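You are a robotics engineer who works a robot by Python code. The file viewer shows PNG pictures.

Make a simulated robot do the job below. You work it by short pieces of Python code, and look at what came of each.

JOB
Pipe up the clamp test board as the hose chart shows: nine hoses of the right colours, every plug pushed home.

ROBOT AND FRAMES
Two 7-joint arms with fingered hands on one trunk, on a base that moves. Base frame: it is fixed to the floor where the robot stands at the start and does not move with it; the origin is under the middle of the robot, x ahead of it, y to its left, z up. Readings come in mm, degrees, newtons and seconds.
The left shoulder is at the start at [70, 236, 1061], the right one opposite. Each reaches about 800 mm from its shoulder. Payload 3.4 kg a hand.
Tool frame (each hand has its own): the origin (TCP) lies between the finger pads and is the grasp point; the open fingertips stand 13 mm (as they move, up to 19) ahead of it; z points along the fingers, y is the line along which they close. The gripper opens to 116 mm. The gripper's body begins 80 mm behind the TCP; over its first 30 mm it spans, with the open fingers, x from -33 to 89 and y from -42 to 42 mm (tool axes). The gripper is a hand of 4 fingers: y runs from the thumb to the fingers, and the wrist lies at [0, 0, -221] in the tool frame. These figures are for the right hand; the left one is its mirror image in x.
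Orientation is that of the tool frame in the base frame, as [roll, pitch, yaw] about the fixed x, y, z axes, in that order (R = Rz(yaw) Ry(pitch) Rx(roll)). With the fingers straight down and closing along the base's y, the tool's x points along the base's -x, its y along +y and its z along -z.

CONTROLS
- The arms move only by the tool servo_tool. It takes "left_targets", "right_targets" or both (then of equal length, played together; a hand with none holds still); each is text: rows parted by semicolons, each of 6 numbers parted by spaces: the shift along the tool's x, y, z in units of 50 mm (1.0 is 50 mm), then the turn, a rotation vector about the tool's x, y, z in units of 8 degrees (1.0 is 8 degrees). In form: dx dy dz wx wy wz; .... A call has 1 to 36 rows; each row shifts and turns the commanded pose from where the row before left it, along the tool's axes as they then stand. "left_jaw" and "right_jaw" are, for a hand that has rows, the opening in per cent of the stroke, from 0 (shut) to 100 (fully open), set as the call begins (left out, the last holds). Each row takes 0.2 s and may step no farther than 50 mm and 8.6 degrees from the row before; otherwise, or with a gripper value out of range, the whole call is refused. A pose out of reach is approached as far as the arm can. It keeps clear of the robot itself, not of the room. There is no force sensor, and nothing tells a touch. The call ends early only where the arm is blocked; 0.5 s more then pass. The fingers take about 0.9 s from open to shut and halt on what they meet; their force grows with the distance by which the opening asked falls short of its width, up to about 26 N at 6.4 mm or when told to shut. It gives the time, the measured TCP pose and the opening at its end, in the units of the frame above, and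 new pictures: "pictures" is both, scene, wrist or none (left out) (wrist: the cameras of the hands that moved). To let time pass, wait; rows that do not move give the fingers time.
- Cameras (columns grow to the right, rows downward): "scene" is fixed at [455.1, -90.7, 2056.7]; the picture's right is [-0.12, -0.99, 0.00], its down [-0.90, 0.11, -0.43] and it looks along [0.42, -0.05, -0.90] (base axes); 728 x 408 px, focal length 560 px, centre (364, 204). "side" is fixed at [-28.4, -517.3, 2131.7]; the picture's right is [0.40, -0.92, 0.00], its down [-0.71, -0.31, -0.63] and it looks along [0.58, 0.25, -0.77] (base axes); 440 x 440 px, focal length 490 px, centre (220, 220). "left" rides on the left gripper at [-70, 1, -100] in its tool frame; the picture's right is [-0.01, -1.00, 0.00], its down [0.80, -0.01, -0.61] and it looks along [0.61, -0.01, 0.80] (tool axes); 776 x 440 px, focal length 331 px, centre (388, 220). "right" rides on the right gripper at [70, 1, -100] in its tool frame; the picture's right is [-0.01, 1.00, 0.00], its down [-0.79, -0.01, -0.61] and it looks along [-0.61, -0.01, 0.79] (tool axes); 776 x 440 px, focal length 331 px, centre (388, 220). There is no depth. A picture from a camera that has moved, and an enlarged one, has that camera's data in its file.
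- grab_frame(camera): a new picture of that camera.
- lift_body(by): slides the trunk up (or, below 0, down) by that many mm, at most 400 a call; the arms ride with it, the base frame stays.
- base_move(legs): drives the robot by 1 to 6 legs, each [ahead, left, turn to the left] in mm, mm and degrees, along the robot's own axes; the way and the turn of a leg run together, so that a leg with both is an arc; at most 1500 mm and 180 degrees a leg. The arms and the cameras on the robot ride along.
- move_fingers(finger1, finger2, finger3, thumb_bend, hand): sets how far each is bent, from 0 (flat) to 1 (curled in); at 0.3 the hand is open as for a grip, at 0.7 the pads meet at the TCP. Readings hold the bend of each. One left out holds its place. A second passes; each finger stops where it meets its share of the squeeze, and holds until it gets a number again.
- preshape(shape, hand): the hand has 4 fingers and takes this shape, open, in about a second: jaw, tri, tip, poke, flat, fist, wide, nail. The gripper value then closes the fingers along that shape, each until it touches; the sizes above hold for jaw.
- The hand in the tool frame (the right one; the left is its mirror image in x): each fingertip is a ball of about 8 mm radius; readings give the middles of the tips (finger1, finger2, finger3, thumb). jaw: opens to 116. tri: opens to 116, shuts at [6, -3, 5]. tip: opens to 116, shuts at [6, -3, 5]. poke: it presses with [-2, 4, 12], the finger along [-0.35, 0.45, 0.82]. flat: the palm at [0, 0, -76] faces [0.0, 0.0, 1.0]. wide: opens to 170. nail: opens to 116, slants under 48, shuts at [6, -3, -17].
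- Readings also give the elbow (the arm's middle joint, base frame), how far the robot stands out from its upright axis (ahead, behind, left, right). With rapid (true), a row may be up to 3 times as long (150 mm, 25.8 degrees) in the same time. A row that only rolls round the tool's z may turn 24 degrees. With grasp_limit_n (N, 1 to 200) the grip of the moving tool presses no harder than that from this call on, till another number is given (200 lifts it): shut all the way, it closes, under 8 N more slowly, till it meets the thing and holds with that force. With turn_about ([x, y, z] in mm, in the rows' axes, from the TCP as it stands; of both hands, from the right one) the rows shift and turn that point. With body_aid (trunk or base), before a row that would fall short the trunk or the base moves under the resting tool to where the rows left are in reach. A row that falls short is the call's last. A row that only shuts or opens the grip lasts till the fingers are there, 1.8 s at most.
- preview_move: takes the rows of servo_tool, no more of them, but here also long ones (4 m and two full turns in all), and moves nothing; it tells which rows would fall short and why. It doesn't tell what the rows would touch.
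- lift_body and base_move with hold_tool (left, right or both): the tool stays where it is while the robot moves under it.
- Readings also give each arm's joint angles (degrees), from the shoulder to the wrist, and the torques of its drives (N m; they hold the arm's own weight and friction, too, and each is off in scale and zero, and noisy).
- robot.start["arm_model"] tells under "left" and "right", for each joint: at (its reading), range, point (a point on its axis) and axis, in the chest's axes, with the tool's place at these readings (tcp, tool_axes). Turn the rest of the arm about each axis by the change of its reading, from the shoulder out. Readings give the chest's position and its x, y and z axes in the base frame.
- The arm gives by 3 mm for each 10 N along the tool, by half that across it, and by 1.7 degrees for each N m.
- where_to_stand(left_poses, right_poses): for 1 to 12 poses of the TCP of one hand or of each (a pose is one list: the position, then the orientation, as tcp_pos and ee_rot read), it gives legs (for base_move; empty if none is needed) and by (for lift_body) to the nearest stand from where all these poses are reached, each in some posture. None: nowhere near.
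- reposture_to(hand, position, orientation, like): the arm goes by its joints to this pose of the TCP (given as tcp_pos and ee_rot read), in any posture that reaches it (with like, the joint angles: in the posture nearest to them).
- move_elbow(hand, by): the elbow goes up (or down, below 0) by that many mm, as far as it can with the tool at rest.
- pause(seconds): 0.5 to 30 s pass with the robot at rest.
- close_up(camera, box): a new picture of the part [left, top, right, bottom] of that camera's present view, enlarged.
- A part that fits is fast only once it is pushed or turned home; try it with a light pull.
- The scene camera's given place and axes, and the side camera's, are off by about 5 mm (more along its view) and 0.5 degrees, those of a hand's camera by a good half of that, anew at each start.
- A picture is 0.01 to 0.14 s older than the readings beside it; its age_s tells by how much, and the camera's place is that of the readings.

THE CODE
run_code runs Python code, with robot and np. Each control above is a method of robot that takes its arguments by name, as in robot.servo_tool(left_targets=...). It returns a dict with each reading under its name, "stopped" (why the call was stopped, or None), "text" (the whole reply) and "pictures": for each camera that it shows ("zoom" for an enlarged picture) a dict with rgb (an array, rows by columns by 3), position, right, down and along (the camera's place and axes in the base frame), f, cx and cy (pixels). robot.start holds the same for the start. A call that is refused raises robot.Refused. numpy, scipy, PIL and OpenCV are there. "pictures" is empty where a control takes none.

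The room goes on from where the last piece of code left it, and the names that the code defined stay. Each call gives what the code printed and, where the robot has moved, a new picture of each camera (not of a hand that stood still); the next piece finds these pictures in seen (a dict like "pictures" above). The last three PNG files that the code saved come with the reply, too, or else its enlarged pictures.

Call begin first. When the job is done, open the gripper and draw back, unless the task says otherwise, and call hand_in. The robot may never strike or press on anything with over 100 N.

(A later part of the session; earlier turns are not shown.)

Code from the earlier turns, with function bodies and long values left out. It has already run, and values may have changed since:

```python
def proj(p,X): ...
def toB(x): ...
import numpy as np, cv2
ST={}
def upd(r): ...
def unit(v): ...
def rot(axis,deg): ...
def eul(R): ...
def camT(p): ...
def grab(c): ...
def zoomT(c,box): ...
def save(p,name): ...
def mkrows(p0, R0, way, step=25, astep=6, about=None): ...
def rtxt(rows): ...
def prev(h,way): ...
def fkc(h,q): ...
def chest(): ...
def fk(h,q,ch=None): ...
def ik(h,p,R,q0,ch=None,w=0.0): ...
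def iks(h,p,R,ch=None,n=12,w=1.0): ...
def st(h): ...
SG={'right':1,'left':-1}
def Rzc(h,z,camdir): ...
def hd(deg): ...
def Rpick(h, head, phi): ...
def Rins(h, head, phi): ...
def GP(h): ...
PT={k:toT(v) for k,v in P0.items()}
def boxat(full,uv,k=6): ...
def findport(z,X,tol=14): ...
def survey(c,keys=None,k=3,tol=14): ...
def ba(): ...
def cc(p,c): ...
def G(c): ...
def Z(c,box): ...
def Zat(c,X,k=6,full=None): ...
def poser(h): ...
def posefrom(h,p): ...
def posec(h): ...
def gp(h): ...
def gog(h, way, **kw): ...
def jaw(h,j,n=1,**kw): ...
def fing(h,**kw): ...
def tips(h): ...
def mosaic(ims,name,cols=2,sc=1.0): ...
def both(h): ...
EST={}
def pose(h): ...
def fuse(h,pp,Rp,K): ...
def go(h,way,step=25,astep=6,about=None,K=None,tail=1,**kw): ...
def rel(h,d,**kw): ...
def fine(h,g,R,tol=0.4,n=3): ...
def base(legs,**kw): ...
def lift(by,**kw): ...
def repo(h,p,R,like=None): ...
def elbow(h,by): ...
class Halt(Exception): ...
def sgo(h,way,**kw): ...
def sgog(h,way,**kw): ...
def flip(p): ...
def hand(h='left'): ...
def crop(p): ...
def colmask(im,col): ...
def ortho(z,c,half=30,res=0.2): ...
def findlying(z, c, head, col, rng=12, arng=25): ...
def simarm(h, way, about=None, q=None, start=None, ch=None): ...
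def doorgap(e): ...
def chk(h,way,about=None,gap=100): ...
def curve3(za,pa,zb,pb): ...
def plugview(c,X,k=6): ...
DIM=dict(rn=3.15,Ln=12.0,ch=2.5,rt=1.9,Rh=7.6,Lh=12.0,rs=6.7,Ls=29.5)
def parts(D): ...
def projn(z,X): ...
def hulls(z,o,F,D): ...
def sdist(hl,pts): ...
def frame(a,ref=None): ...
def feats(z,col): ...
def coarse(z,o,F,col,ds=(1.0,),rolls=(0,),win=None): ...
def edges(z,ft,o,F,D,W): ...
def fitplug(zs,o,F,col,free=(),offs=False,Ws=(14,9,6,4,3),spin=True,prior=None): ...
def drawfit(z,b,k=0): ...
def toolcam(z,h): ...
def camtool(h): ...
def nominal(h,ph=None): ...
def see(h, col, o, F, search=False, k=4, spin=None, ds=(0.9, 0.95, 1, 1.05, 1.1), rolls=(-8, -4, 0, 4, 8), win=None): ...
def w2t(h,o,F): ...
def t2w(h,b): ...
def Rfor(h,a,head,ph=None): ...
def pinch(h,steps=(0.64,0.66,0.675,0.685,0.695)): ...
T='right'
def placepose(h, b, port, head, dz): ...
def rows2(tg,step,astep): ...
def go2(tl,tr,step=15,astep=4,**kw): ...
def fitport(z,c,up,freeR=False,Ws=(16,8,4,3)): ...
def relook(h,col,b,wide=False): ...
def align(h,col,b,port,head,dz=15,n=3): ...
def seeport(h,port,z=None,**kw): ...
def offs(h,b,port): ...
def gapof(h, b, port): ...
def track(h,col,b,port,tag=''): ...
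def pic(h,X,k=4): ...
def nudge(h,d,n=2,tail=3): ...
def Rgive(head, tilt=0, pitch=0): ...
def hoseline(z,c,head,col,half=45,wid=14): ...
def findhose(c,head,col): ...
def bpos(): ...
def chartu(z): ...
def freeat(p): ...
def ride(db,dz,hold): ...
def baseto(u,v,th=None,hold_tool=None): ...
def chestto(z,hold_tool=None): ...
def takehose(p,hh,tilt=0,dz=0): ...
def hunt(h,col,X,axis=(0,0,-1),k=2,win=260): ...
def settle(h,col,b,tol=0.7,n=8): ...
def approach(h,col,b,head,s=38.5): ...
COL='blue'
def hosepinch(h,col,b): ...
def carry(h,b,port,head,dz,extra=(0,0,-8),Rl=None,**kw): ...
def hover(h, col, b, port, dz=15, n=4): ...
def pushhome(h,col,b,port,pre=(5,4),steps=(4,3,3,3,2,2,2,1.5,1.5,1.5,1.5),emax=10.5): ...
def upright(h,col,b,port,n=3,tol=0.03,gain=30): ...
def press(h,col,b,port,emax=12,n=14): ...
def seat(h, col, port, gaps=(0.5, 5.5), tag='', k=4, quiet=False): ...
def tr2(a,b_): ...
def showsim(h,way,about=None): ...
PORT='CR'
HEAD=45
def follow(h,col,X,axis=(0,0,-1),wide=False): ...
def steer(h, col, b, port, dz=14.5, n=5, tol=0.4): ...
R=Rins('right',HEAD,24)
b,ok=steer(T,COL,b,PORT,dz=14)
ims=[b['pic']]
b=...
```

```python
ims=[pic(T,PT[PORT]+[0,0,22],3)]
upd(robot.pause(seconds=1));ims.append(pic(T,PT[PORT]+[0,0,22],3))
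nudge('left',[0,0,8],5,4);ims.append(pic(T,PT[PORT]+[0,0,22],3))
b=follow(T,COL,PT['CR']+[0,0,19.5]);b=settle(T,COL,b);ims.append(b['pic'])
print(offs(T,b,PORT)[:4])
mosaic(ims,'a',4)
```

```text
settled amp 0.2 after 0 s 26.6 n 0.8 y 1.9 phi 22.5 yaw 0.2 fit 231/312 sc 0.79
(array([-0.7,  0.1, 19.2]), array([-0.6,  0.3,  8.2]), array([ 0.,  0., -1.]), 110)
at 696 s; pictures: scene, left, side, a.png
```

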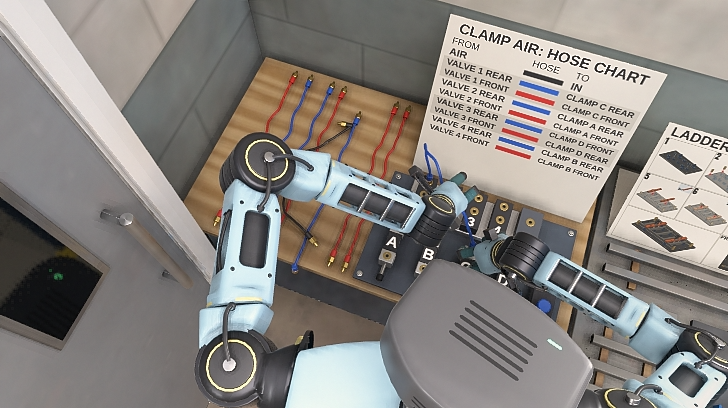

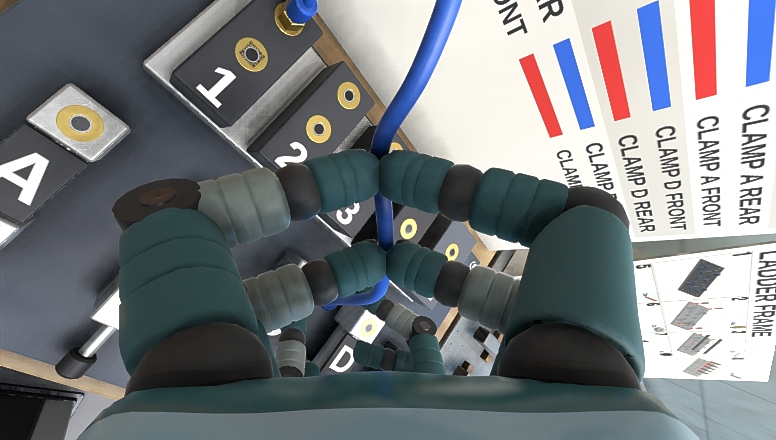

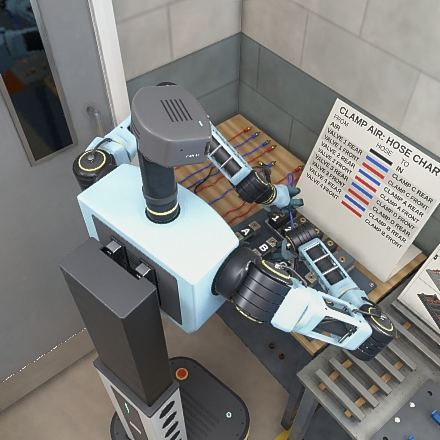

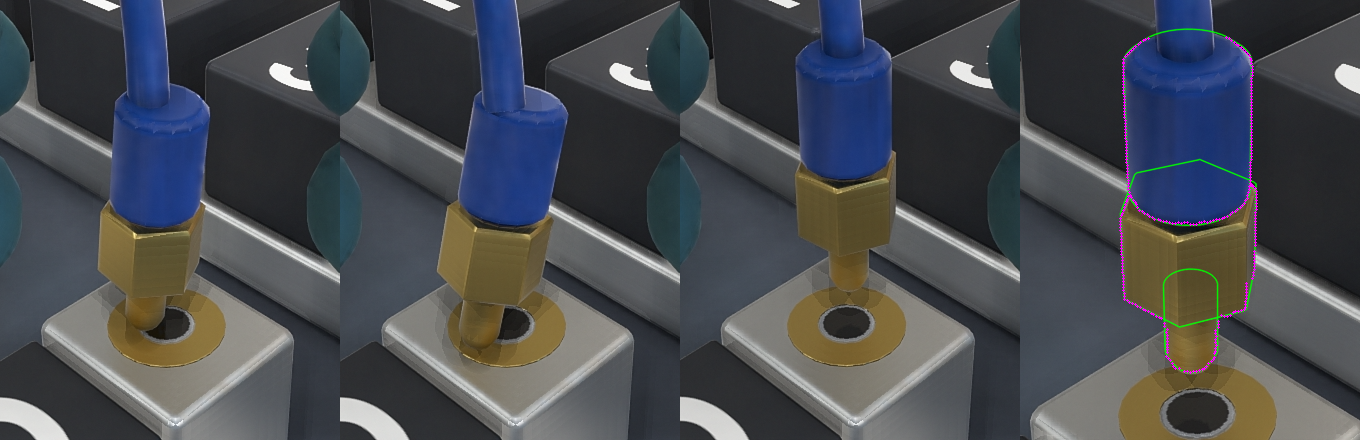

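```python
src='''
def centre(h,col,b,s,tol=0.7,n=3):
    for i in range(n):
        d=b['o']-b['a']*s-GP(h)
        if np.linalg.norm(d)<tol: break
        nudge(h,pose(h)[1]@d,max(1,int(np.linalg.norm(d)/3)));b=see(h,col,b['o']-d,b['F'],search=True,ds=(1,),rolls=(0,),spin=False,win=40)
    print('  centred',b['txt']);return b
def both(h,d,n=3,tail=3,dl=None):
    # shift both hands alike
    d=np.array(d,float);dl=d if dl is None else np.array(dl,float);p,R=pose(h);pl,Rl=pose('left');z=[np.zeros(6)]*tail
    r=upd(robot.servo_tool(right_targets=rtxt([np.r_[R.T@d/n/50,0,0,0]]*n+z),left_targets=rtxt([np.r_[Rl.T@dl/n/50,0,0,0]]*n+z)))
    EST[h]=(p+d,R);EST['left']=(pl+dl,Rl);pm,Rm=posec(h);ST['e']=pm+Rm@GP(h)-gp(h)
    if r['stopped']: EST.clear()
    return r
'''
open('lib27.py','w').write(src);exec(src)
b=centre(T,COL,b,22)
pinch(T);upd(robot.pause(seconds=1.5))
b=relook(T,COL,b);print(b['txt'],ST['right_fingertips'][1:3]);ims=[b['pic']]
b=align(T,COL,b,PORT,HEAD,dz=15);ims.append(b['pic']);ims.append(pic(T,PT[PORT]+[0,0,22],3))
mosaic(ims,'a',4)
```

```text
centred s 21.6 n -0.2 y 0.1 phi 22.6 yaw 0.1 fit 241/317 sc 0.75
tips [[-19.3, 12.1, 4.8], [-18.9, -11.2, 4.7]]
s 22.8 n -2.9 y 1.1 phi 23.5 yaw -0.0 fit 163/232 sc 0.62 [[-19.3, 12.1, 4.8], [-18.9, -11.2, 4.7]]
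  s 20.2 n -8.4 y 0.7 phi 21.9 yaw -0.4 fit 144/167 sc 0.45 | tip [4.6 3.  5.5] axis [0.022, 0.018] 120
  s 17.6 n -8.8 y 0.9 phi 21.1 yaw -0.7 fit 141/175 sc 0.46 | tip [1.2 0.7 7.2] axis [0.019, 0.005] 112
  s 14.2 n -9.1 y 1.2 phi 20.4 yaw -1.0 fit 133/170 sc 0.44 | tip [0.1 0.9 7.3] axis [0.013, 0.004] 111
at 708 s; pictures: scene, right, side, a.png
```

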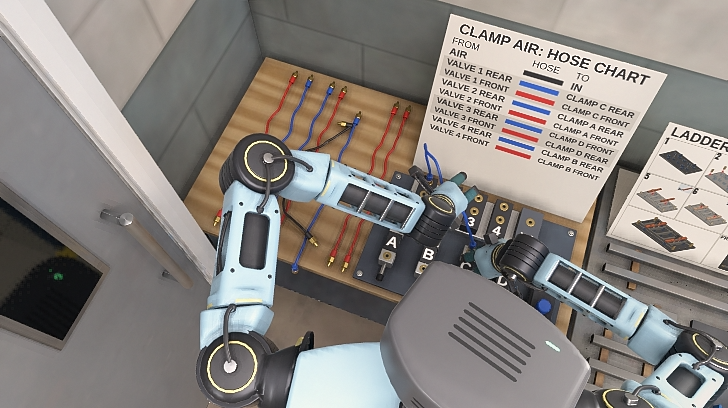

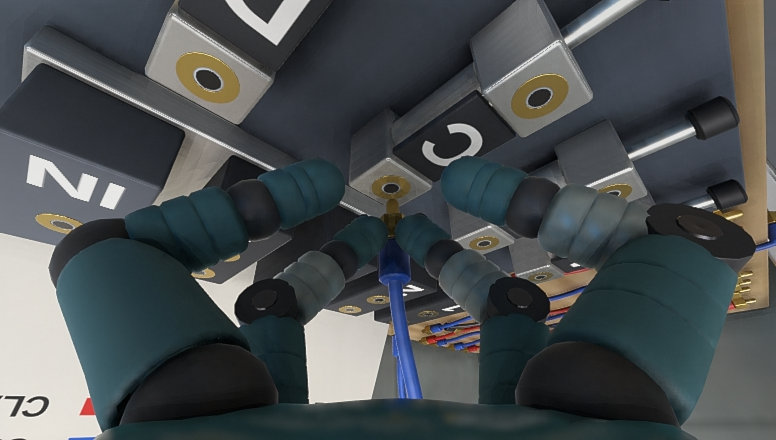

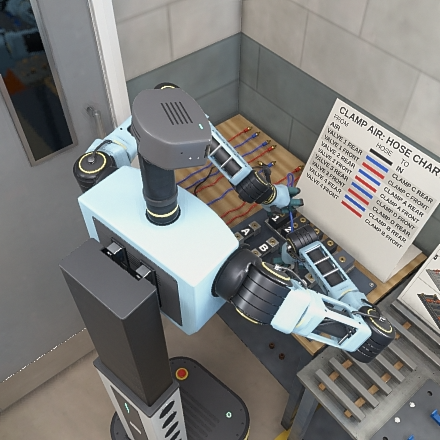

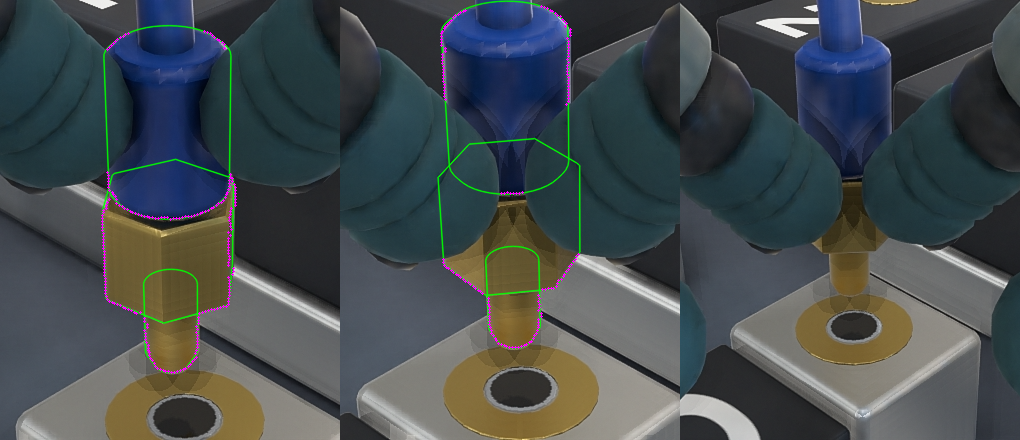

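```python
fing(T,finger2=0.58,finger3=0.58);upd(robot.pause(seconds=1))
R=Rins('right',HEAD,24)
sgog('right',[(PT['CR']+[0,0,56],R)],step=6,tail=2)
b=follow(T,COL,PT['CR']+[0,0,19.5]);b=settle(T,COL,b)
b=centre(T,COL,b,37.5);ims=[pic(T,PT[PORT]+[0,0,40],3)]
b=hosepinch(T,COL,b);ims.append(pic(T,PT[PORT]+[0,0,40],3))
print(offs(T,b,PORT)[:4])
mosaic(ims+[b['pic']],'a',4)
```

```text
settled amp 0.2 after 0 s 35.9 n 0.7 y 1.6 phi 22.5 yaw 0.2 fit 209/298 sc 0.75
  centred s 37.5 n -0.4 y -0.5 phi 22.4 yaw 0.2 fit 217/293 sc 0.71
tips [[-18.4, 7.9, 5.2], [-19.1, -7.9, 4.6]]
  pinched s 38.0 n -1.0 y -0.6 phi 22.5 yaw 0.4 fit 191/276 sc 0.64 [[7.9, 5.2], [-7.9, 4.6]]
(array([-0.4,  0.8, 18.8]), array([-0.2,  1.1,  7.8]), array([ 0.,  0., -1.]), 108)
at 719 s; pictures: scene, right, side, a.png
```

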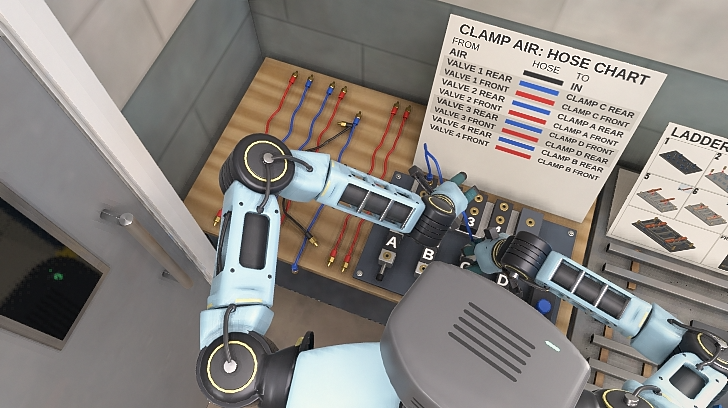

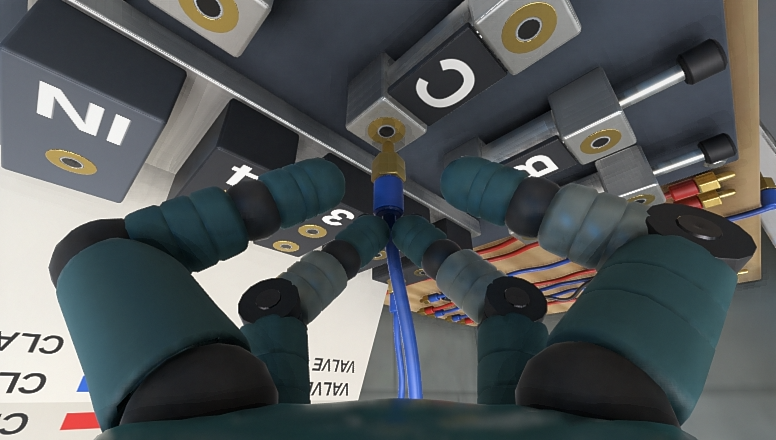

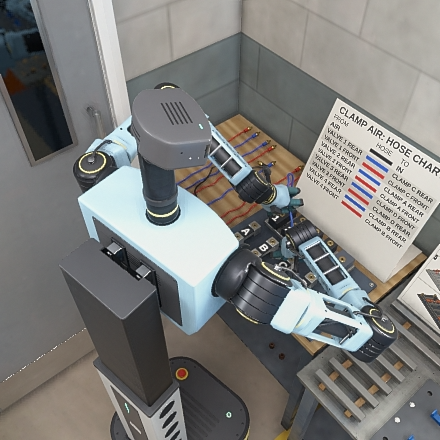

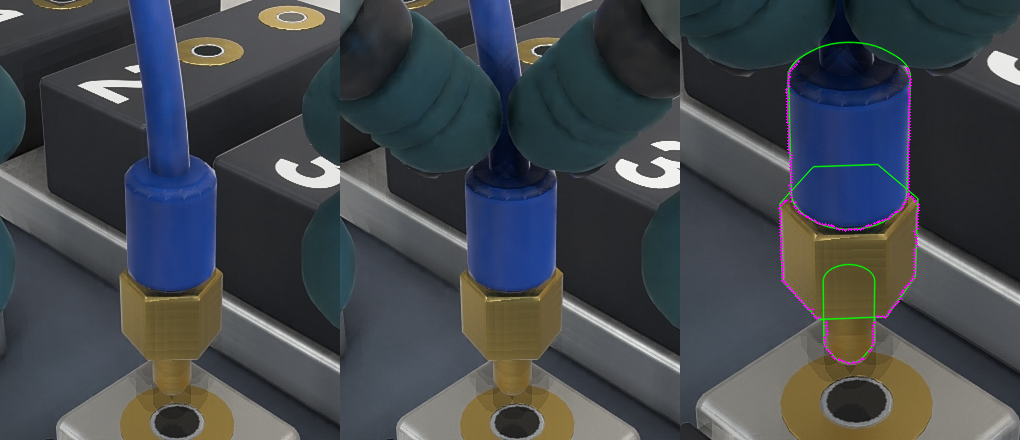

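```python
fing(T,finger2=0.58,finger3=0.58);upd(robot.pause(seconds=1))
X=PT[PORT]+[0,0,55]
zs=Zat('scene',X,6);zd=Zat('side',X,6);zl=Zat('left',X,3)
def mark(z,pts):
    im=z['rgb'].copy()
    for P in pts:
        u,v=proj(z,np.array(P,float));cv2.circle(im,(int(u),int(v)),2,(0,255,0),-1)
    return im
o,F=t2w(T,b);top=o-F[:,2]*29.4
pts=[top+np.array([0,0,h_])+hd(45)*l_ for h_ in(0,10,20,30,40) for l_ in (0,10,20)]
mosaic([mark(zs,pts),mark(zd,pts),mark(zl,pts)],'a',2)
```

```text
at 721 s; pictures: scene, side, a.png
```

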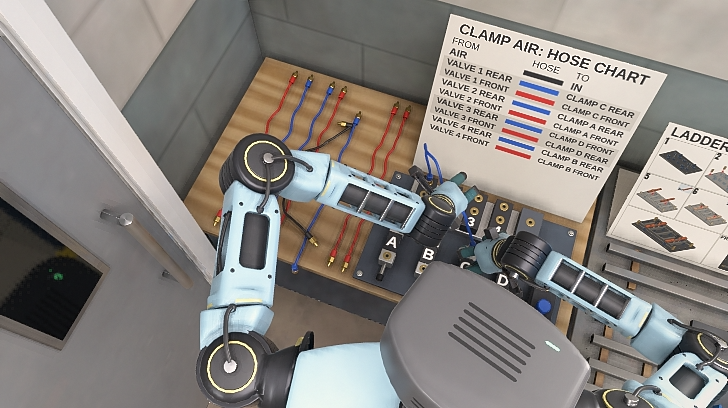

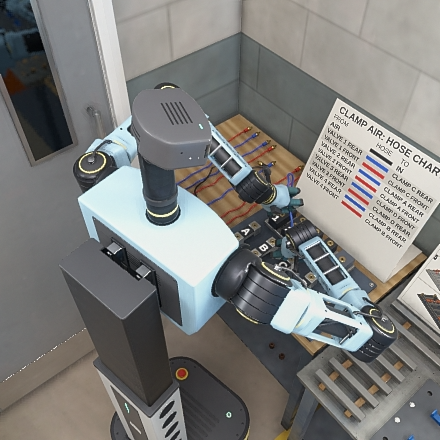

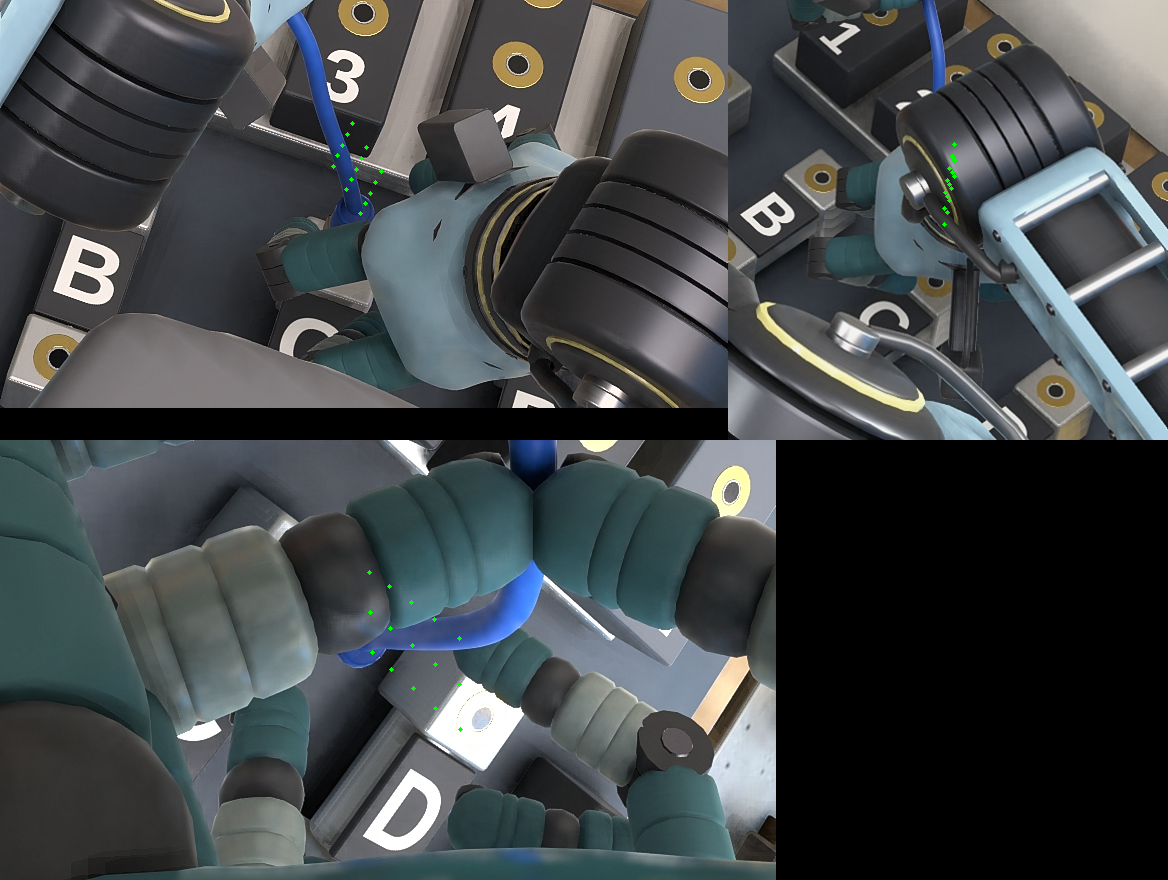

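```python
d=hd(45)*5.5+hd(135)*0.8+[0,0,-0.5]
nudge(T,d,2);b=see(T,COL,b['o']-pose(T)[1].T@d,b['F'],search=True,ds=(1,),rolls=(0,),spin=False,win=40);print(b['txt'])
b=hosepinch(T,COL,b);ims=[pic(T,PT[PORT]+[0,0,40],3)]
if ST['right_fingertips'][1][1]-ST['right_fingertips'][2][1]>17:
    for i in range(2):
        nudge('left',-hd(45)*11+[0,0,6],4);b=relook(T,COL,b);print(b['txt'],offs(T,b,PORT)[:3]);ims.append(pic(T,PT[PORT]+[0,0,40],3))
mosaic(ims+[b['pic']],'a',4)
```

```text
s 37.2 n 4.9 y -0.7 phi 22.4 yaw 0.3 fit 225/302 sc 0.70
tips [[-18.7, 8.8, 5.0], [-18.5, -9.1, 4.3]]
  pinched s 37.8 n 4.5 y -0.5 phi 22.4 yaw 0.3 fit 195/301 sc 0.67 [[8.8, 5.0], [-9.1, 4.3]]
s 38.7 n 2.6 y -0.7 phi 22.7 yaw 0.4 fit 197/298 sc 0.65 (array([ 0.6,  2.1, 17.9]), array([0.7, 2.3, 7. ]), array([ 0.,  0., -1.]))
s 38.7 n 1.9 y -0.7 phi 22.5 yaw 0.3 fit 208/295 sc 0.67 (array([ 1.2,  2.5, 18.1]), array([1.4, 2.8, 7.2]), array([ 0.,  0., -1.]))
at 730 s; pictures: scene, right, left, side, a.png
```

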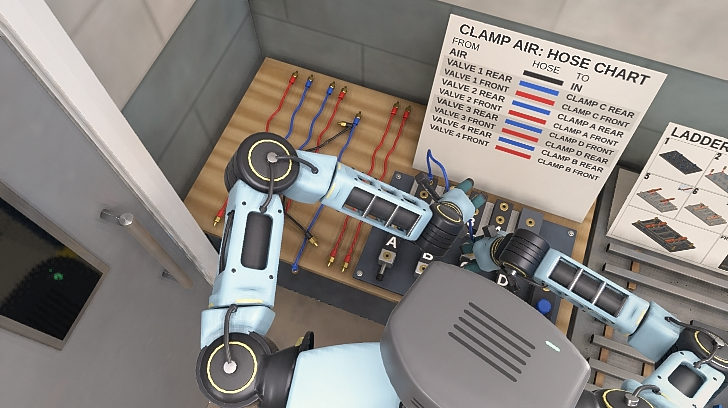

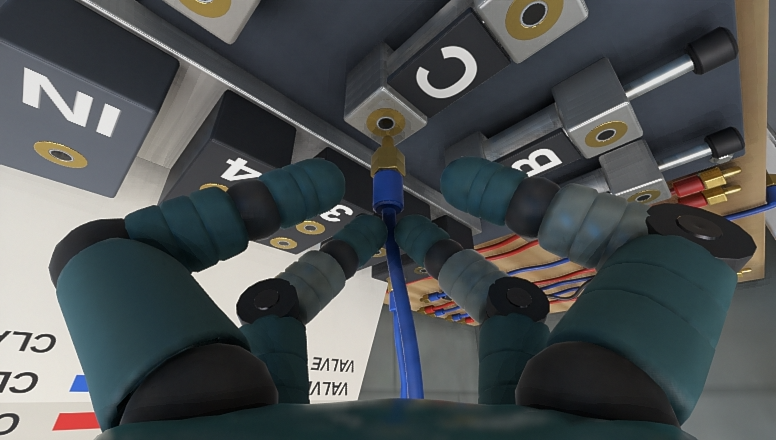

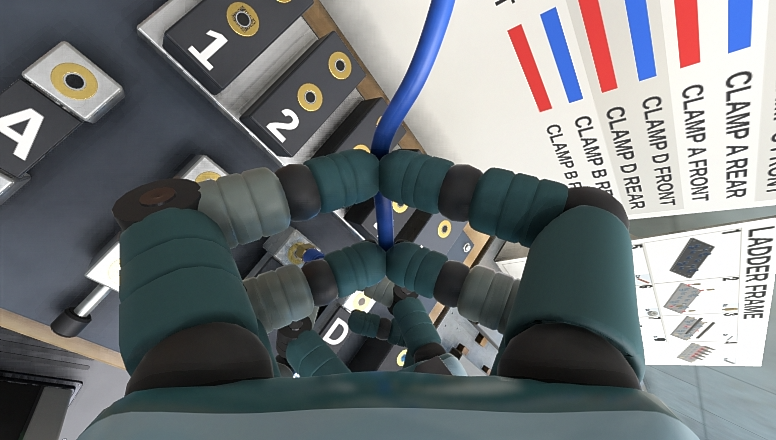

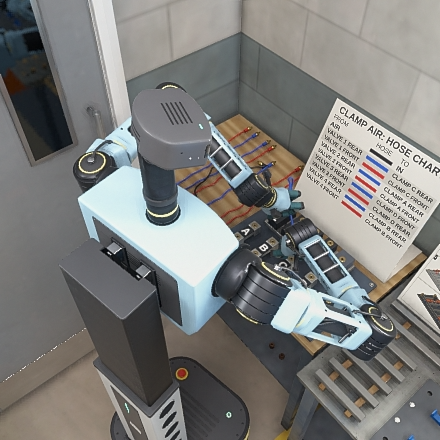

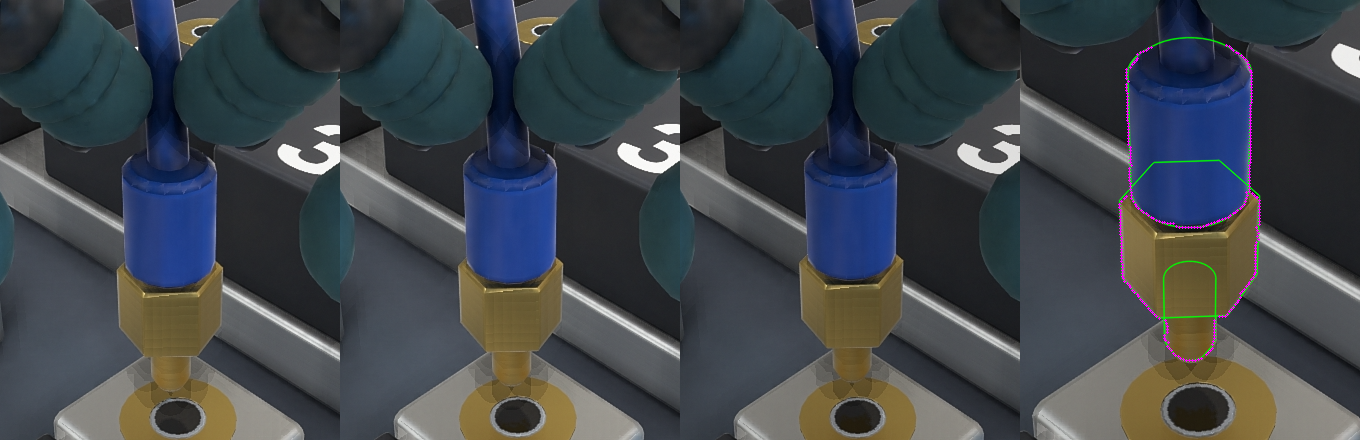

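```python
src='''
def handballs(h,P=None):
    p,R=P or pose(h);s=SG[h]
    B=[([0,0,-z],46) for z in(100,130,160,190)]+[([0,0,-221],56),([70*s,0,-105],20),([45*s,0,-125],14),([-50*s,0,-125],20)]
    B+=[([x,y*sg,z],r) for x in(-19,19) for sg in(-1,1) for y,z,r in((45,-75,16),(55,-45,16),(38,-22,13),(15,-8,11))]
    return np.array([p+R@np.array(c,float) for c,r in B]),np.array([r for c,r in B])
def handgap(PL=None,PR=None):
    a,ra=handballs('left',PL);c,rc=handballs('right',PR);D=np.linalg.norm(a[:,None]-c[None],axis=2)-ra[:,None]-rc[None];i,j=np.unravel_index(D.argmin(),D.shape);return round(float(D.min()),0),int(i),int(j)
'''
open('lib28.py','w').write(src);exec(src)
print(handgap())
nudge('left',-hd(45)*6+[0,0,1],3)
b=hover(T,COL,b,PORT,dz=14.5);print(handgap())
ims=[pic(T,PT[PORT]+[0,0,22],3)]
both(T,[0,0,-8.5],3);ST['nonip']=True;b=track(T,COL,b,PORT);ims.append(pic(T,PT[PORT]+[0,0,22],3))
mosaic(ims+[b['pic']],'a',4)
```

```text
(24.0, 17, 7)
   s 39.3 n 0.6 y -1.0 phi 22.5 yaw 0.6 fit 197/294 sc 0.68 | tip [2.3 3.7 6.6] axis [0.01, 0.025] 112
   s 34.6 n -0.0 y -0.2 phi 24.1 yaw -0.0 fit 192/264 sc 0.65 | tip [-0.9  0.2  8.4] axis [-0.002, -0.001] 109
   s 33.1 n -9.7 y 0.5 phi 19.1 yaw 0.5 fit 89/143 sc 0.32 | tip [ 8.8 10.   5.9] axis [0.056, 0.069] 120
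   s 24.4 n -9.2 y 0.3 phi 32.8 yaw -4.7 fit 148/210 sc 0.41 | tip [-4.7 -8.5 10. ] axis [-0.05, -0.165] 104
(29.0, 7, 4)
 s 18.8 n -9.2 y 0.0 phi 25.9 yaw -2.9 fit 76/95 sc 0.39 gap 14.8 lat 1.0 [0.013, -0.061] 107 e [ 0.5 -1.2  0.2] [[8.4, 5.5], [-7.4, 4.9]] [3.61, -0.26, -0.34]
at 737 s; pictures: scene, right, left, side, a.png
```

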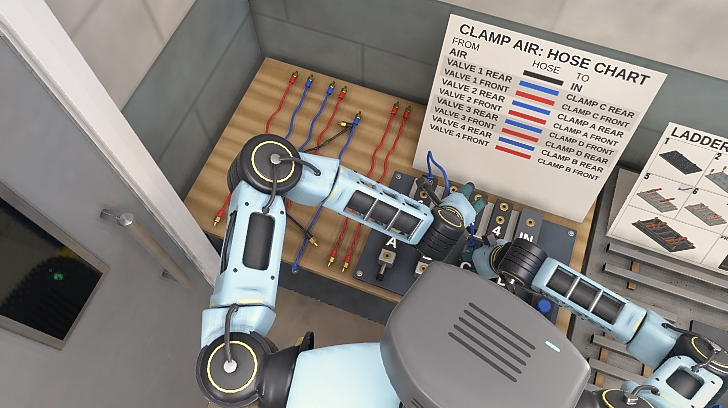

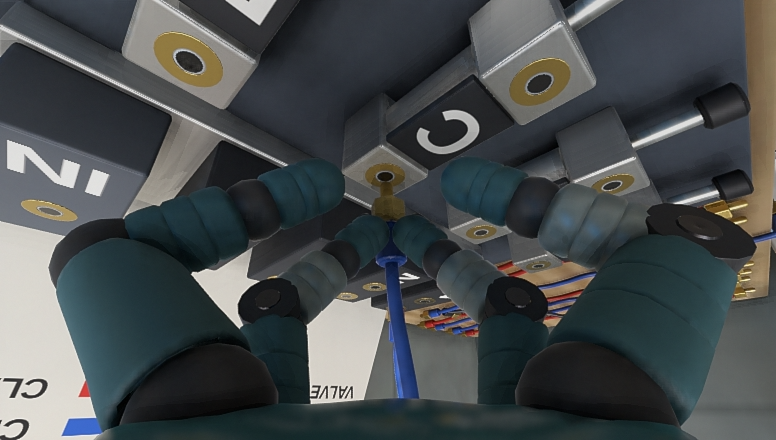

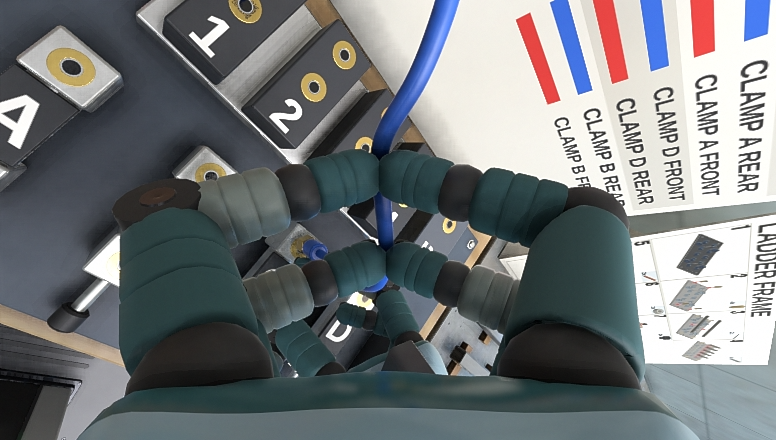

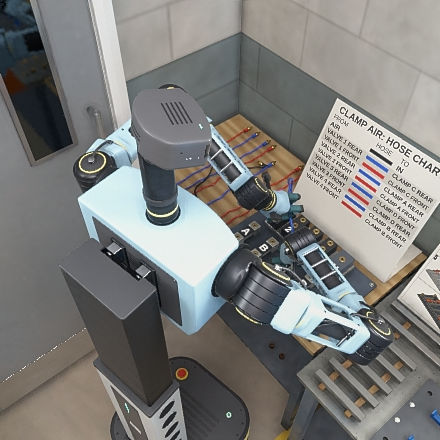

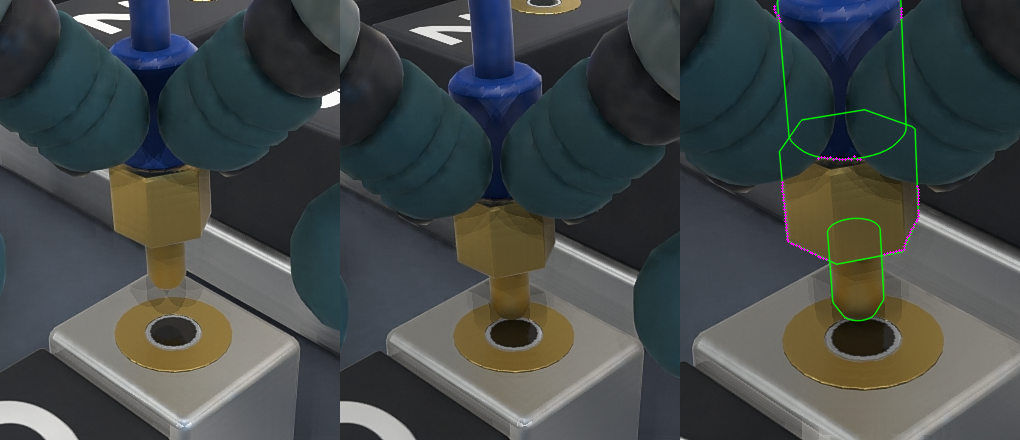

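```python
nudge('left',hd(45)*28+[0,0,6],8)
fing(T,finger2=0.58,finger3=0.58)
R=Rins('right',HEAD,24)
sgog('right',[(PT['CR']+[0,0,52]-hd(45)*22,R)],step=6,tail=2)
b=follow(T,COL,PT['CR']+[0,0,30],wide=True);b=settle(T,COL,b);o,F=t2w(T,b);print(o-PT['CR'])
sgog('right',[(o+[0,0,22]-hd(45)*17,R)],step=6,tail=2)
b=follow(T,COL,o);print(b['txt']);b0=b
fing(T,finger2=0.70,finger3=0.70);upd(robot.pause(seconds=1.5));print(ST['right_fingertips'][1:3])
def nipx(h,b):
    # picture position of the lowest brass point near the nipple
    ct=camtool(h);tp=b['o']+b['a']*DIM['Ln'];z=toolcam(zoomT(h,boxat(ct,proj(ct,tp-b['a']*8),6)),h);return z
ims=[];cur=b['o'].copy()
for i in range(7):
    z=nipx(T,dict(o=cur,a=b['a']));bb=dict(b);bb['o']=cur;im=z['rgb'].copy()
    for hl in hulls(z,cur,b['F'],DIM): cv2.polylines(im,[np.round((hl[0]-.5)*16).astype(np.int32)],True,(0,255,0),1,cv2.LINE_AA,4)
    ims.append(im[::-1,::-1][:,268:508]);d=GP(T)-cur;n_=unit(np.cross([0,1,0],b['a']));print(i,'n if unmoved %.1f'%(-d@n_))
    if i<6: nudge(T,hd(45)*2,2,4);cur=cur-pose(T)[1].T@(hd(45)*2)
mosaic(ims,'a',7)
```

```text
settled amp 0.2 after 0 s 17.1 n -23.4 y 1.4 phi 42.4 yaw -2.3 fit 240/284 sc 0.84
[-4.3 -3.5 28.4]
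s 15.3 n -23.1 y 1.2 phi 42.9 yaw -2.3 fit 236/291 sc 0.73
[[-19.7, 8.3, 5.2], [-19.2, -8.1, 5.1]]
0 n if unmoved -23.1
1 n if unmoved -21.2
2 n if unmoved -19.3
3 n if unmoved -17.4
4 n if unmoved -15.5
5 n if unmoved -13.6
6 n if unmoved -11.7
at 755 s; pictures: scene, right, left, side, a.png
```

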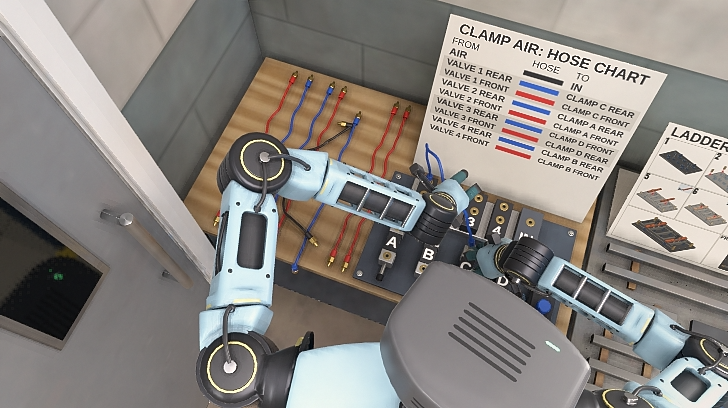

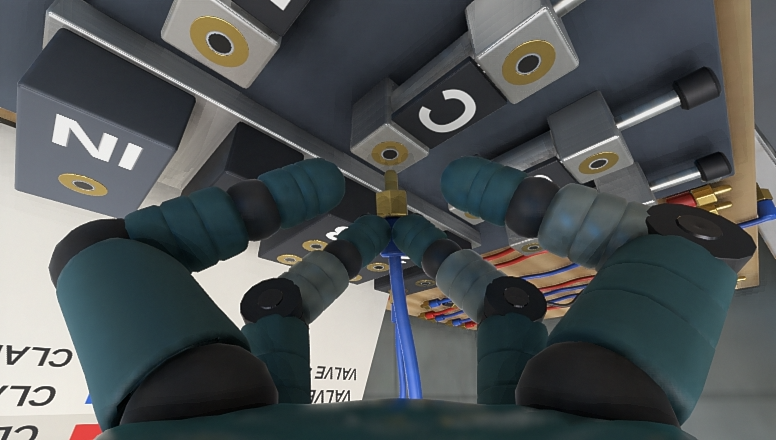

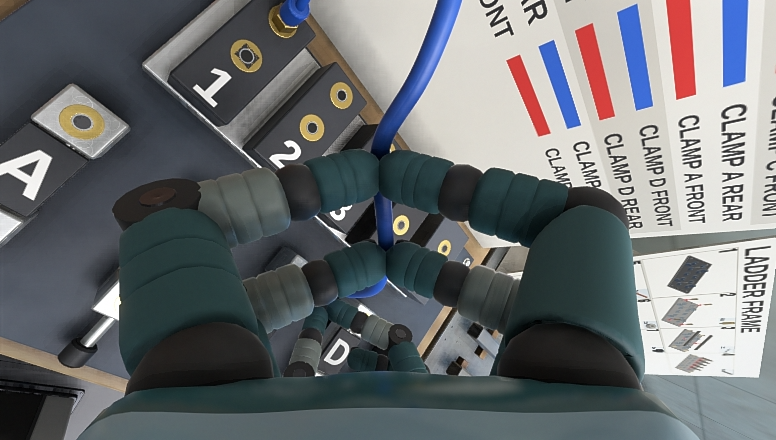

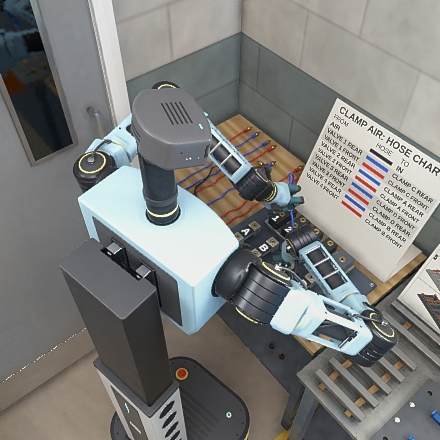

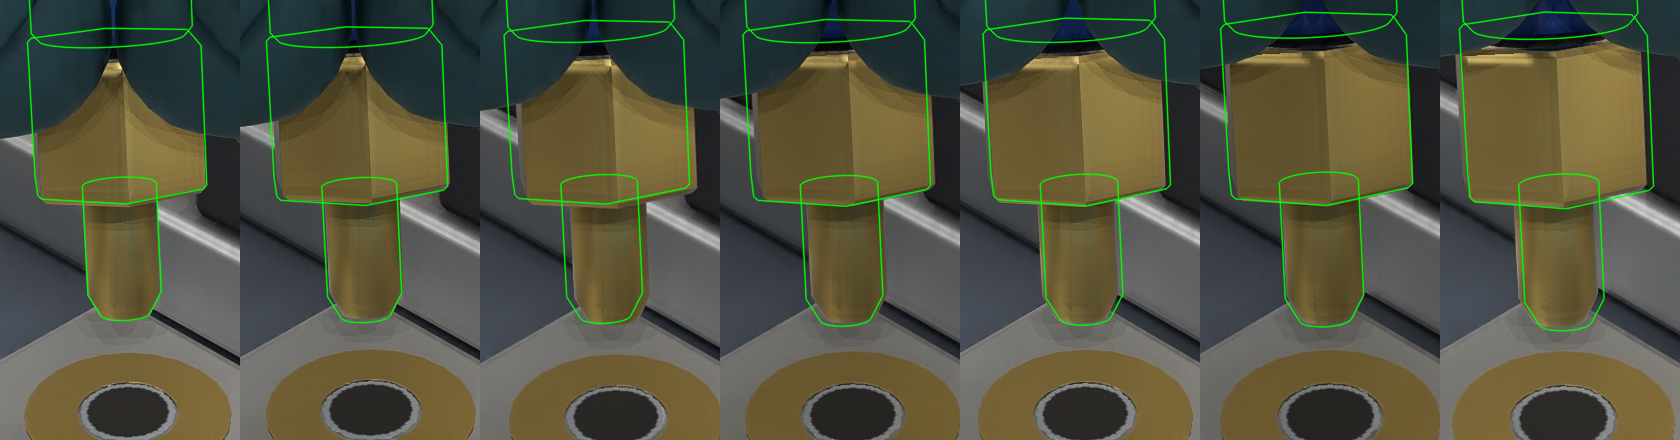

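```python
ims=[]
for i in range(5):
    nudge(T,hd(45)*1.5,2,4);cur=cur-pose(T)[1].T@(hd(45)*1.5)
    z=nipx(T,dict(o=cur,a=b['a']));im=z['rgb'].copy()
    for hl in hulls(z,cur,b['F'],DIM): cv2.polylines(im,[np.round((hl[0]-.5)*16).astype(np.int32)],True,(0,255,0),1,cv2.LINE_AA,4)
    ims.append(im[::-1,::-1][:,268:508]);d=GP(T)-cur;n_=unit(np.cross([0,1,0],b['a']))
    bb=see(T,COL,cur,b['F'],spin=True);print(i,'n if unmoved %.1f'%(-d@n_),bb['txt'],ST['right_fingertips'][1:3])
fing(T,finger2=0.58,finger3=0.58);upd(robot.pause(seconds=1.5))
b=see(T,COL,cur,b['F'],search=True,ds=(0.97,1,1.03),rolls=(0,));print(b['txt']);ims.append(b['pic'])
mosaic(ims,'a',7)
```

```text
0 n if unmoved -10.3 s 21.0 n -15.5 y 1.2 phi 42.3 yaw -2.1 fit 171/200 [[-19.7, 8.3, 5.2], [-19.2, -8.1, 5.1]]
1 n if unmoved -8.9 s 21.1 n -12.5 y 1.8 phi 41.6 yaw -2.2 fit 150/210 [[-19.7, 8.3, 5.2], [-19.2, -8.1, 5.1]]
2 n if unmoved -7.4 s 21.5 n -11.0 y 2.1 phi 41.8 yaw -2.2 fit 160/222 [[-19.7, 8.3, 5.2], [-19.2, -8.1, 5.1]]
3 n if unmoved -6.0 s 21.3 n -9.8 y 1.3 phi 41.7 yaw -2.1 fit 162/222 [[-19.7, 8.3, 5.2], [-19.2, -8.1, 5.1]]
4 n if unmoved -4.6 s 21.6 n -10.6 y 1.1 phi 43.7 yaw -1.9 fit 150/219 [[-19.7, 8.3, 5.2], [-19.2, -8.1, 5.1]]
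s 21.0 n -10.1 y 1.7 phi 46.1 yaw -2.4 fit 256/331 sc 0.81
at 764 s; pictures: scene, right, side, a.png
```

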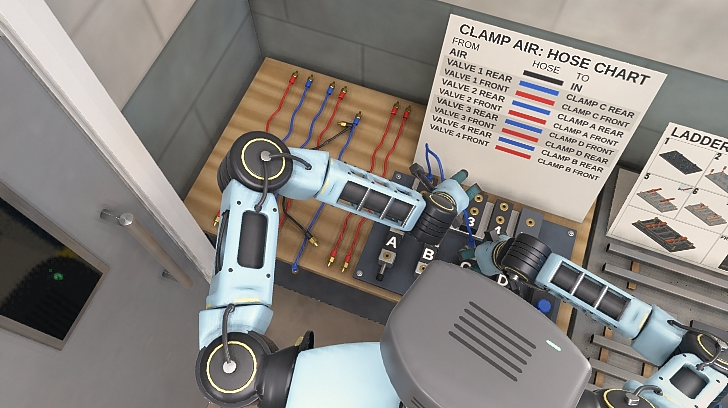

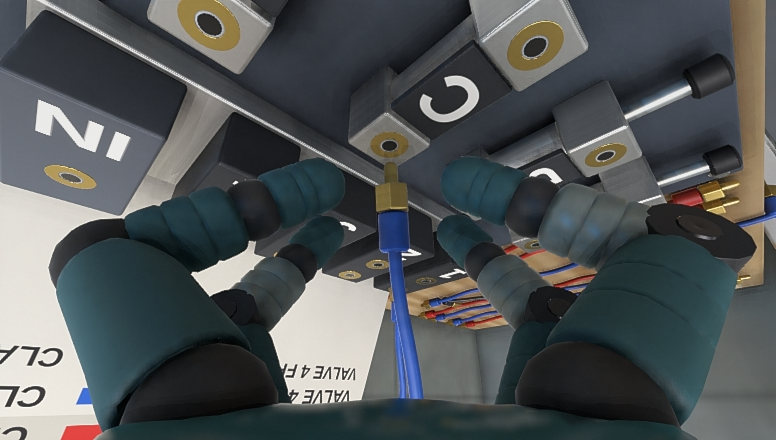

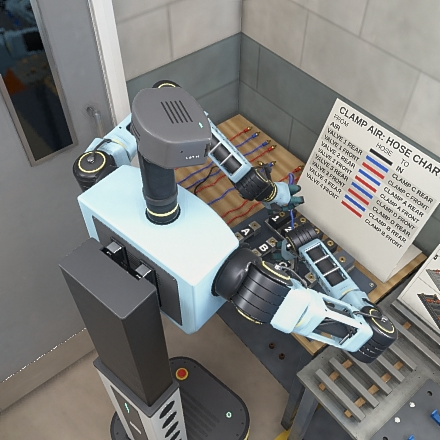

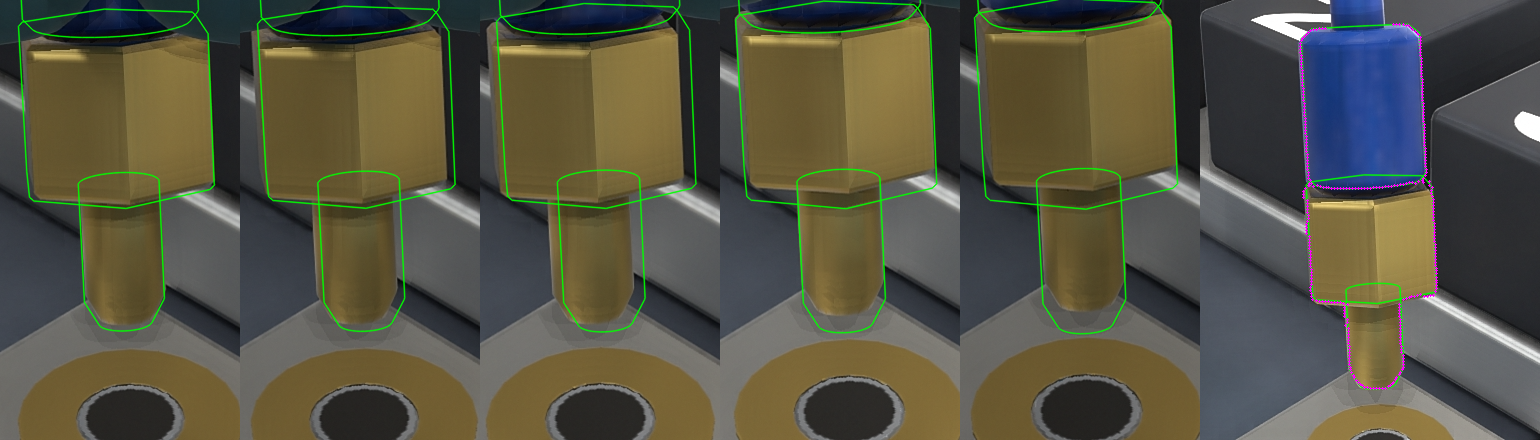

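```python
for i in range(4):
    upd(robot.pause(seconds=3));b=relook(T,COL,b);o,F=t2w(T,b);print(b['txt'],o-PT['CR'],F[:,2].round(3).tolist())
X=PT[PORT]+[0,0,55]
zs=Zat('scene',X,6);zl=Zat('left',X,3)
top=o-F[:,2]*29.4
pts=[top+np.array([0,0,h_])+hd(45)*l_ for h_ in(0,10,20,30,40) for l_ in (0,10,20)]
mosaic([mark(zs,pts),mark(zl,pts),b['pic']],'a',2);print(pose('left')[0]-o)
```

```text
s 21.0 n -10.1 y 1.7 phi 46.1 yaw -2.4 fit 259/330 sc 0.81 [-2.1 -0.3 27.2] [-0.237, -0.295, -0.926]
s 21.0 n -10.1 y 1.7 phi 46.1 yaw -2.4 fit 257/330 sc 0.82 [-2.1 -0.3 27.1] [-0.237, -0.295, -0.926]
s 21.0 n -10.1 y 1.7 phi 46.1 yaw -2.4 fit 257/330 sc 0.81 [-2.1 -0.3 27.1] [-0.237, -0.295, -0.926]
s 21.0 n -10.1 y 1.7 phi 46.1 yaw -2.4 fit 252/330 sc 0.82 [-2.1 -0.3 27.2] [-0.237, -0.294, -0.926]
[ 52.4  78.2 127.9]
at 776 s; pictures: scene, side, a.png
```

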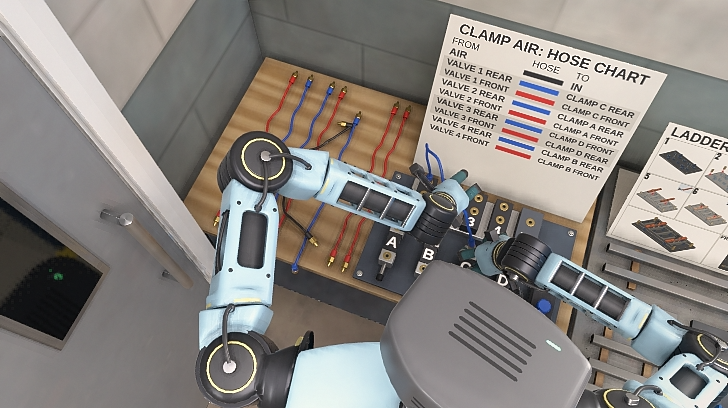

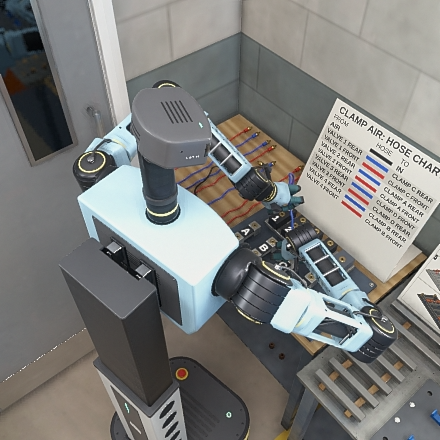

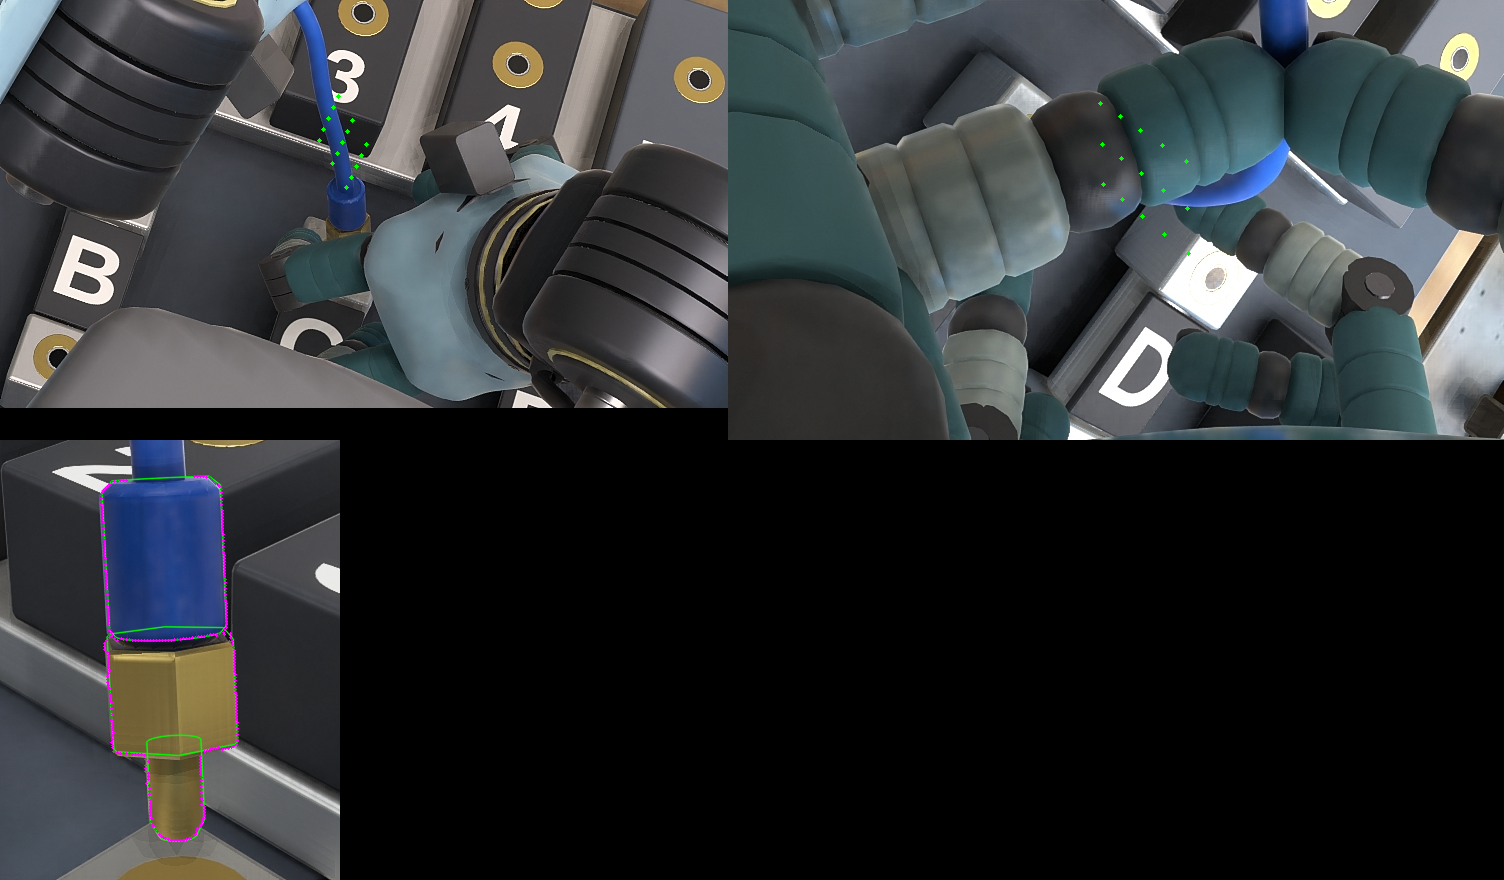

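```python
def rep(tag=''):
    global b,o,F
    b=see(T,COL,b['o'],b['F'],search=True,ds=(0.97,1,1.03),rolls=(-4,0,4),win=120);o,F=t2w(T,b);print(tag,b['txt'],o-PT['CR'],F[:,2].round(3).tolist());return b['pic']
ims=[]
nudge('left',[0,0,4],1,3);ims.append(rep('up'))
nudge('left',[0,0,-4],1,3);ims.append(rep('down'))
nudge('left',-hd(45)*6,1,3);ims.append(rep('in'))
nudge('left',[0,0,-5],1,3);ims.append(rep('down'))
mosaic(ims,'a',4)
```

```text
up s 17.5 n -8.3 y 2.2 phi 46.4 yaw -2.0 fit 253/327 sc 0.85 [-2.9 -0.1 31.1] [-0.244, -0.293, -0.924]
down s 21.0 n -9.6 y 1.8 phi 46.6 yaw -2.4 fit 258/330 sc 0.83 [-2.6 -0.7 27.3] [-0.242, -0.301, -0.923]
in s 22.9 n -4.1 y 2.7 phi 47.3 yaw -2.1 fit 260/333 sc 0.82 [-7.6 -4.3 27.8] [-0.253, -0.305, -0.918]
down s 27.7 n -6.8 y 0.8 phi 46.5 yaw -2.5 fit 247/312 sc 0.75 [-5.3 -5.2 22.3] [-0.239, -0.301, -0.923]
at 781 s; pictures: scene, left, side, a.png
```

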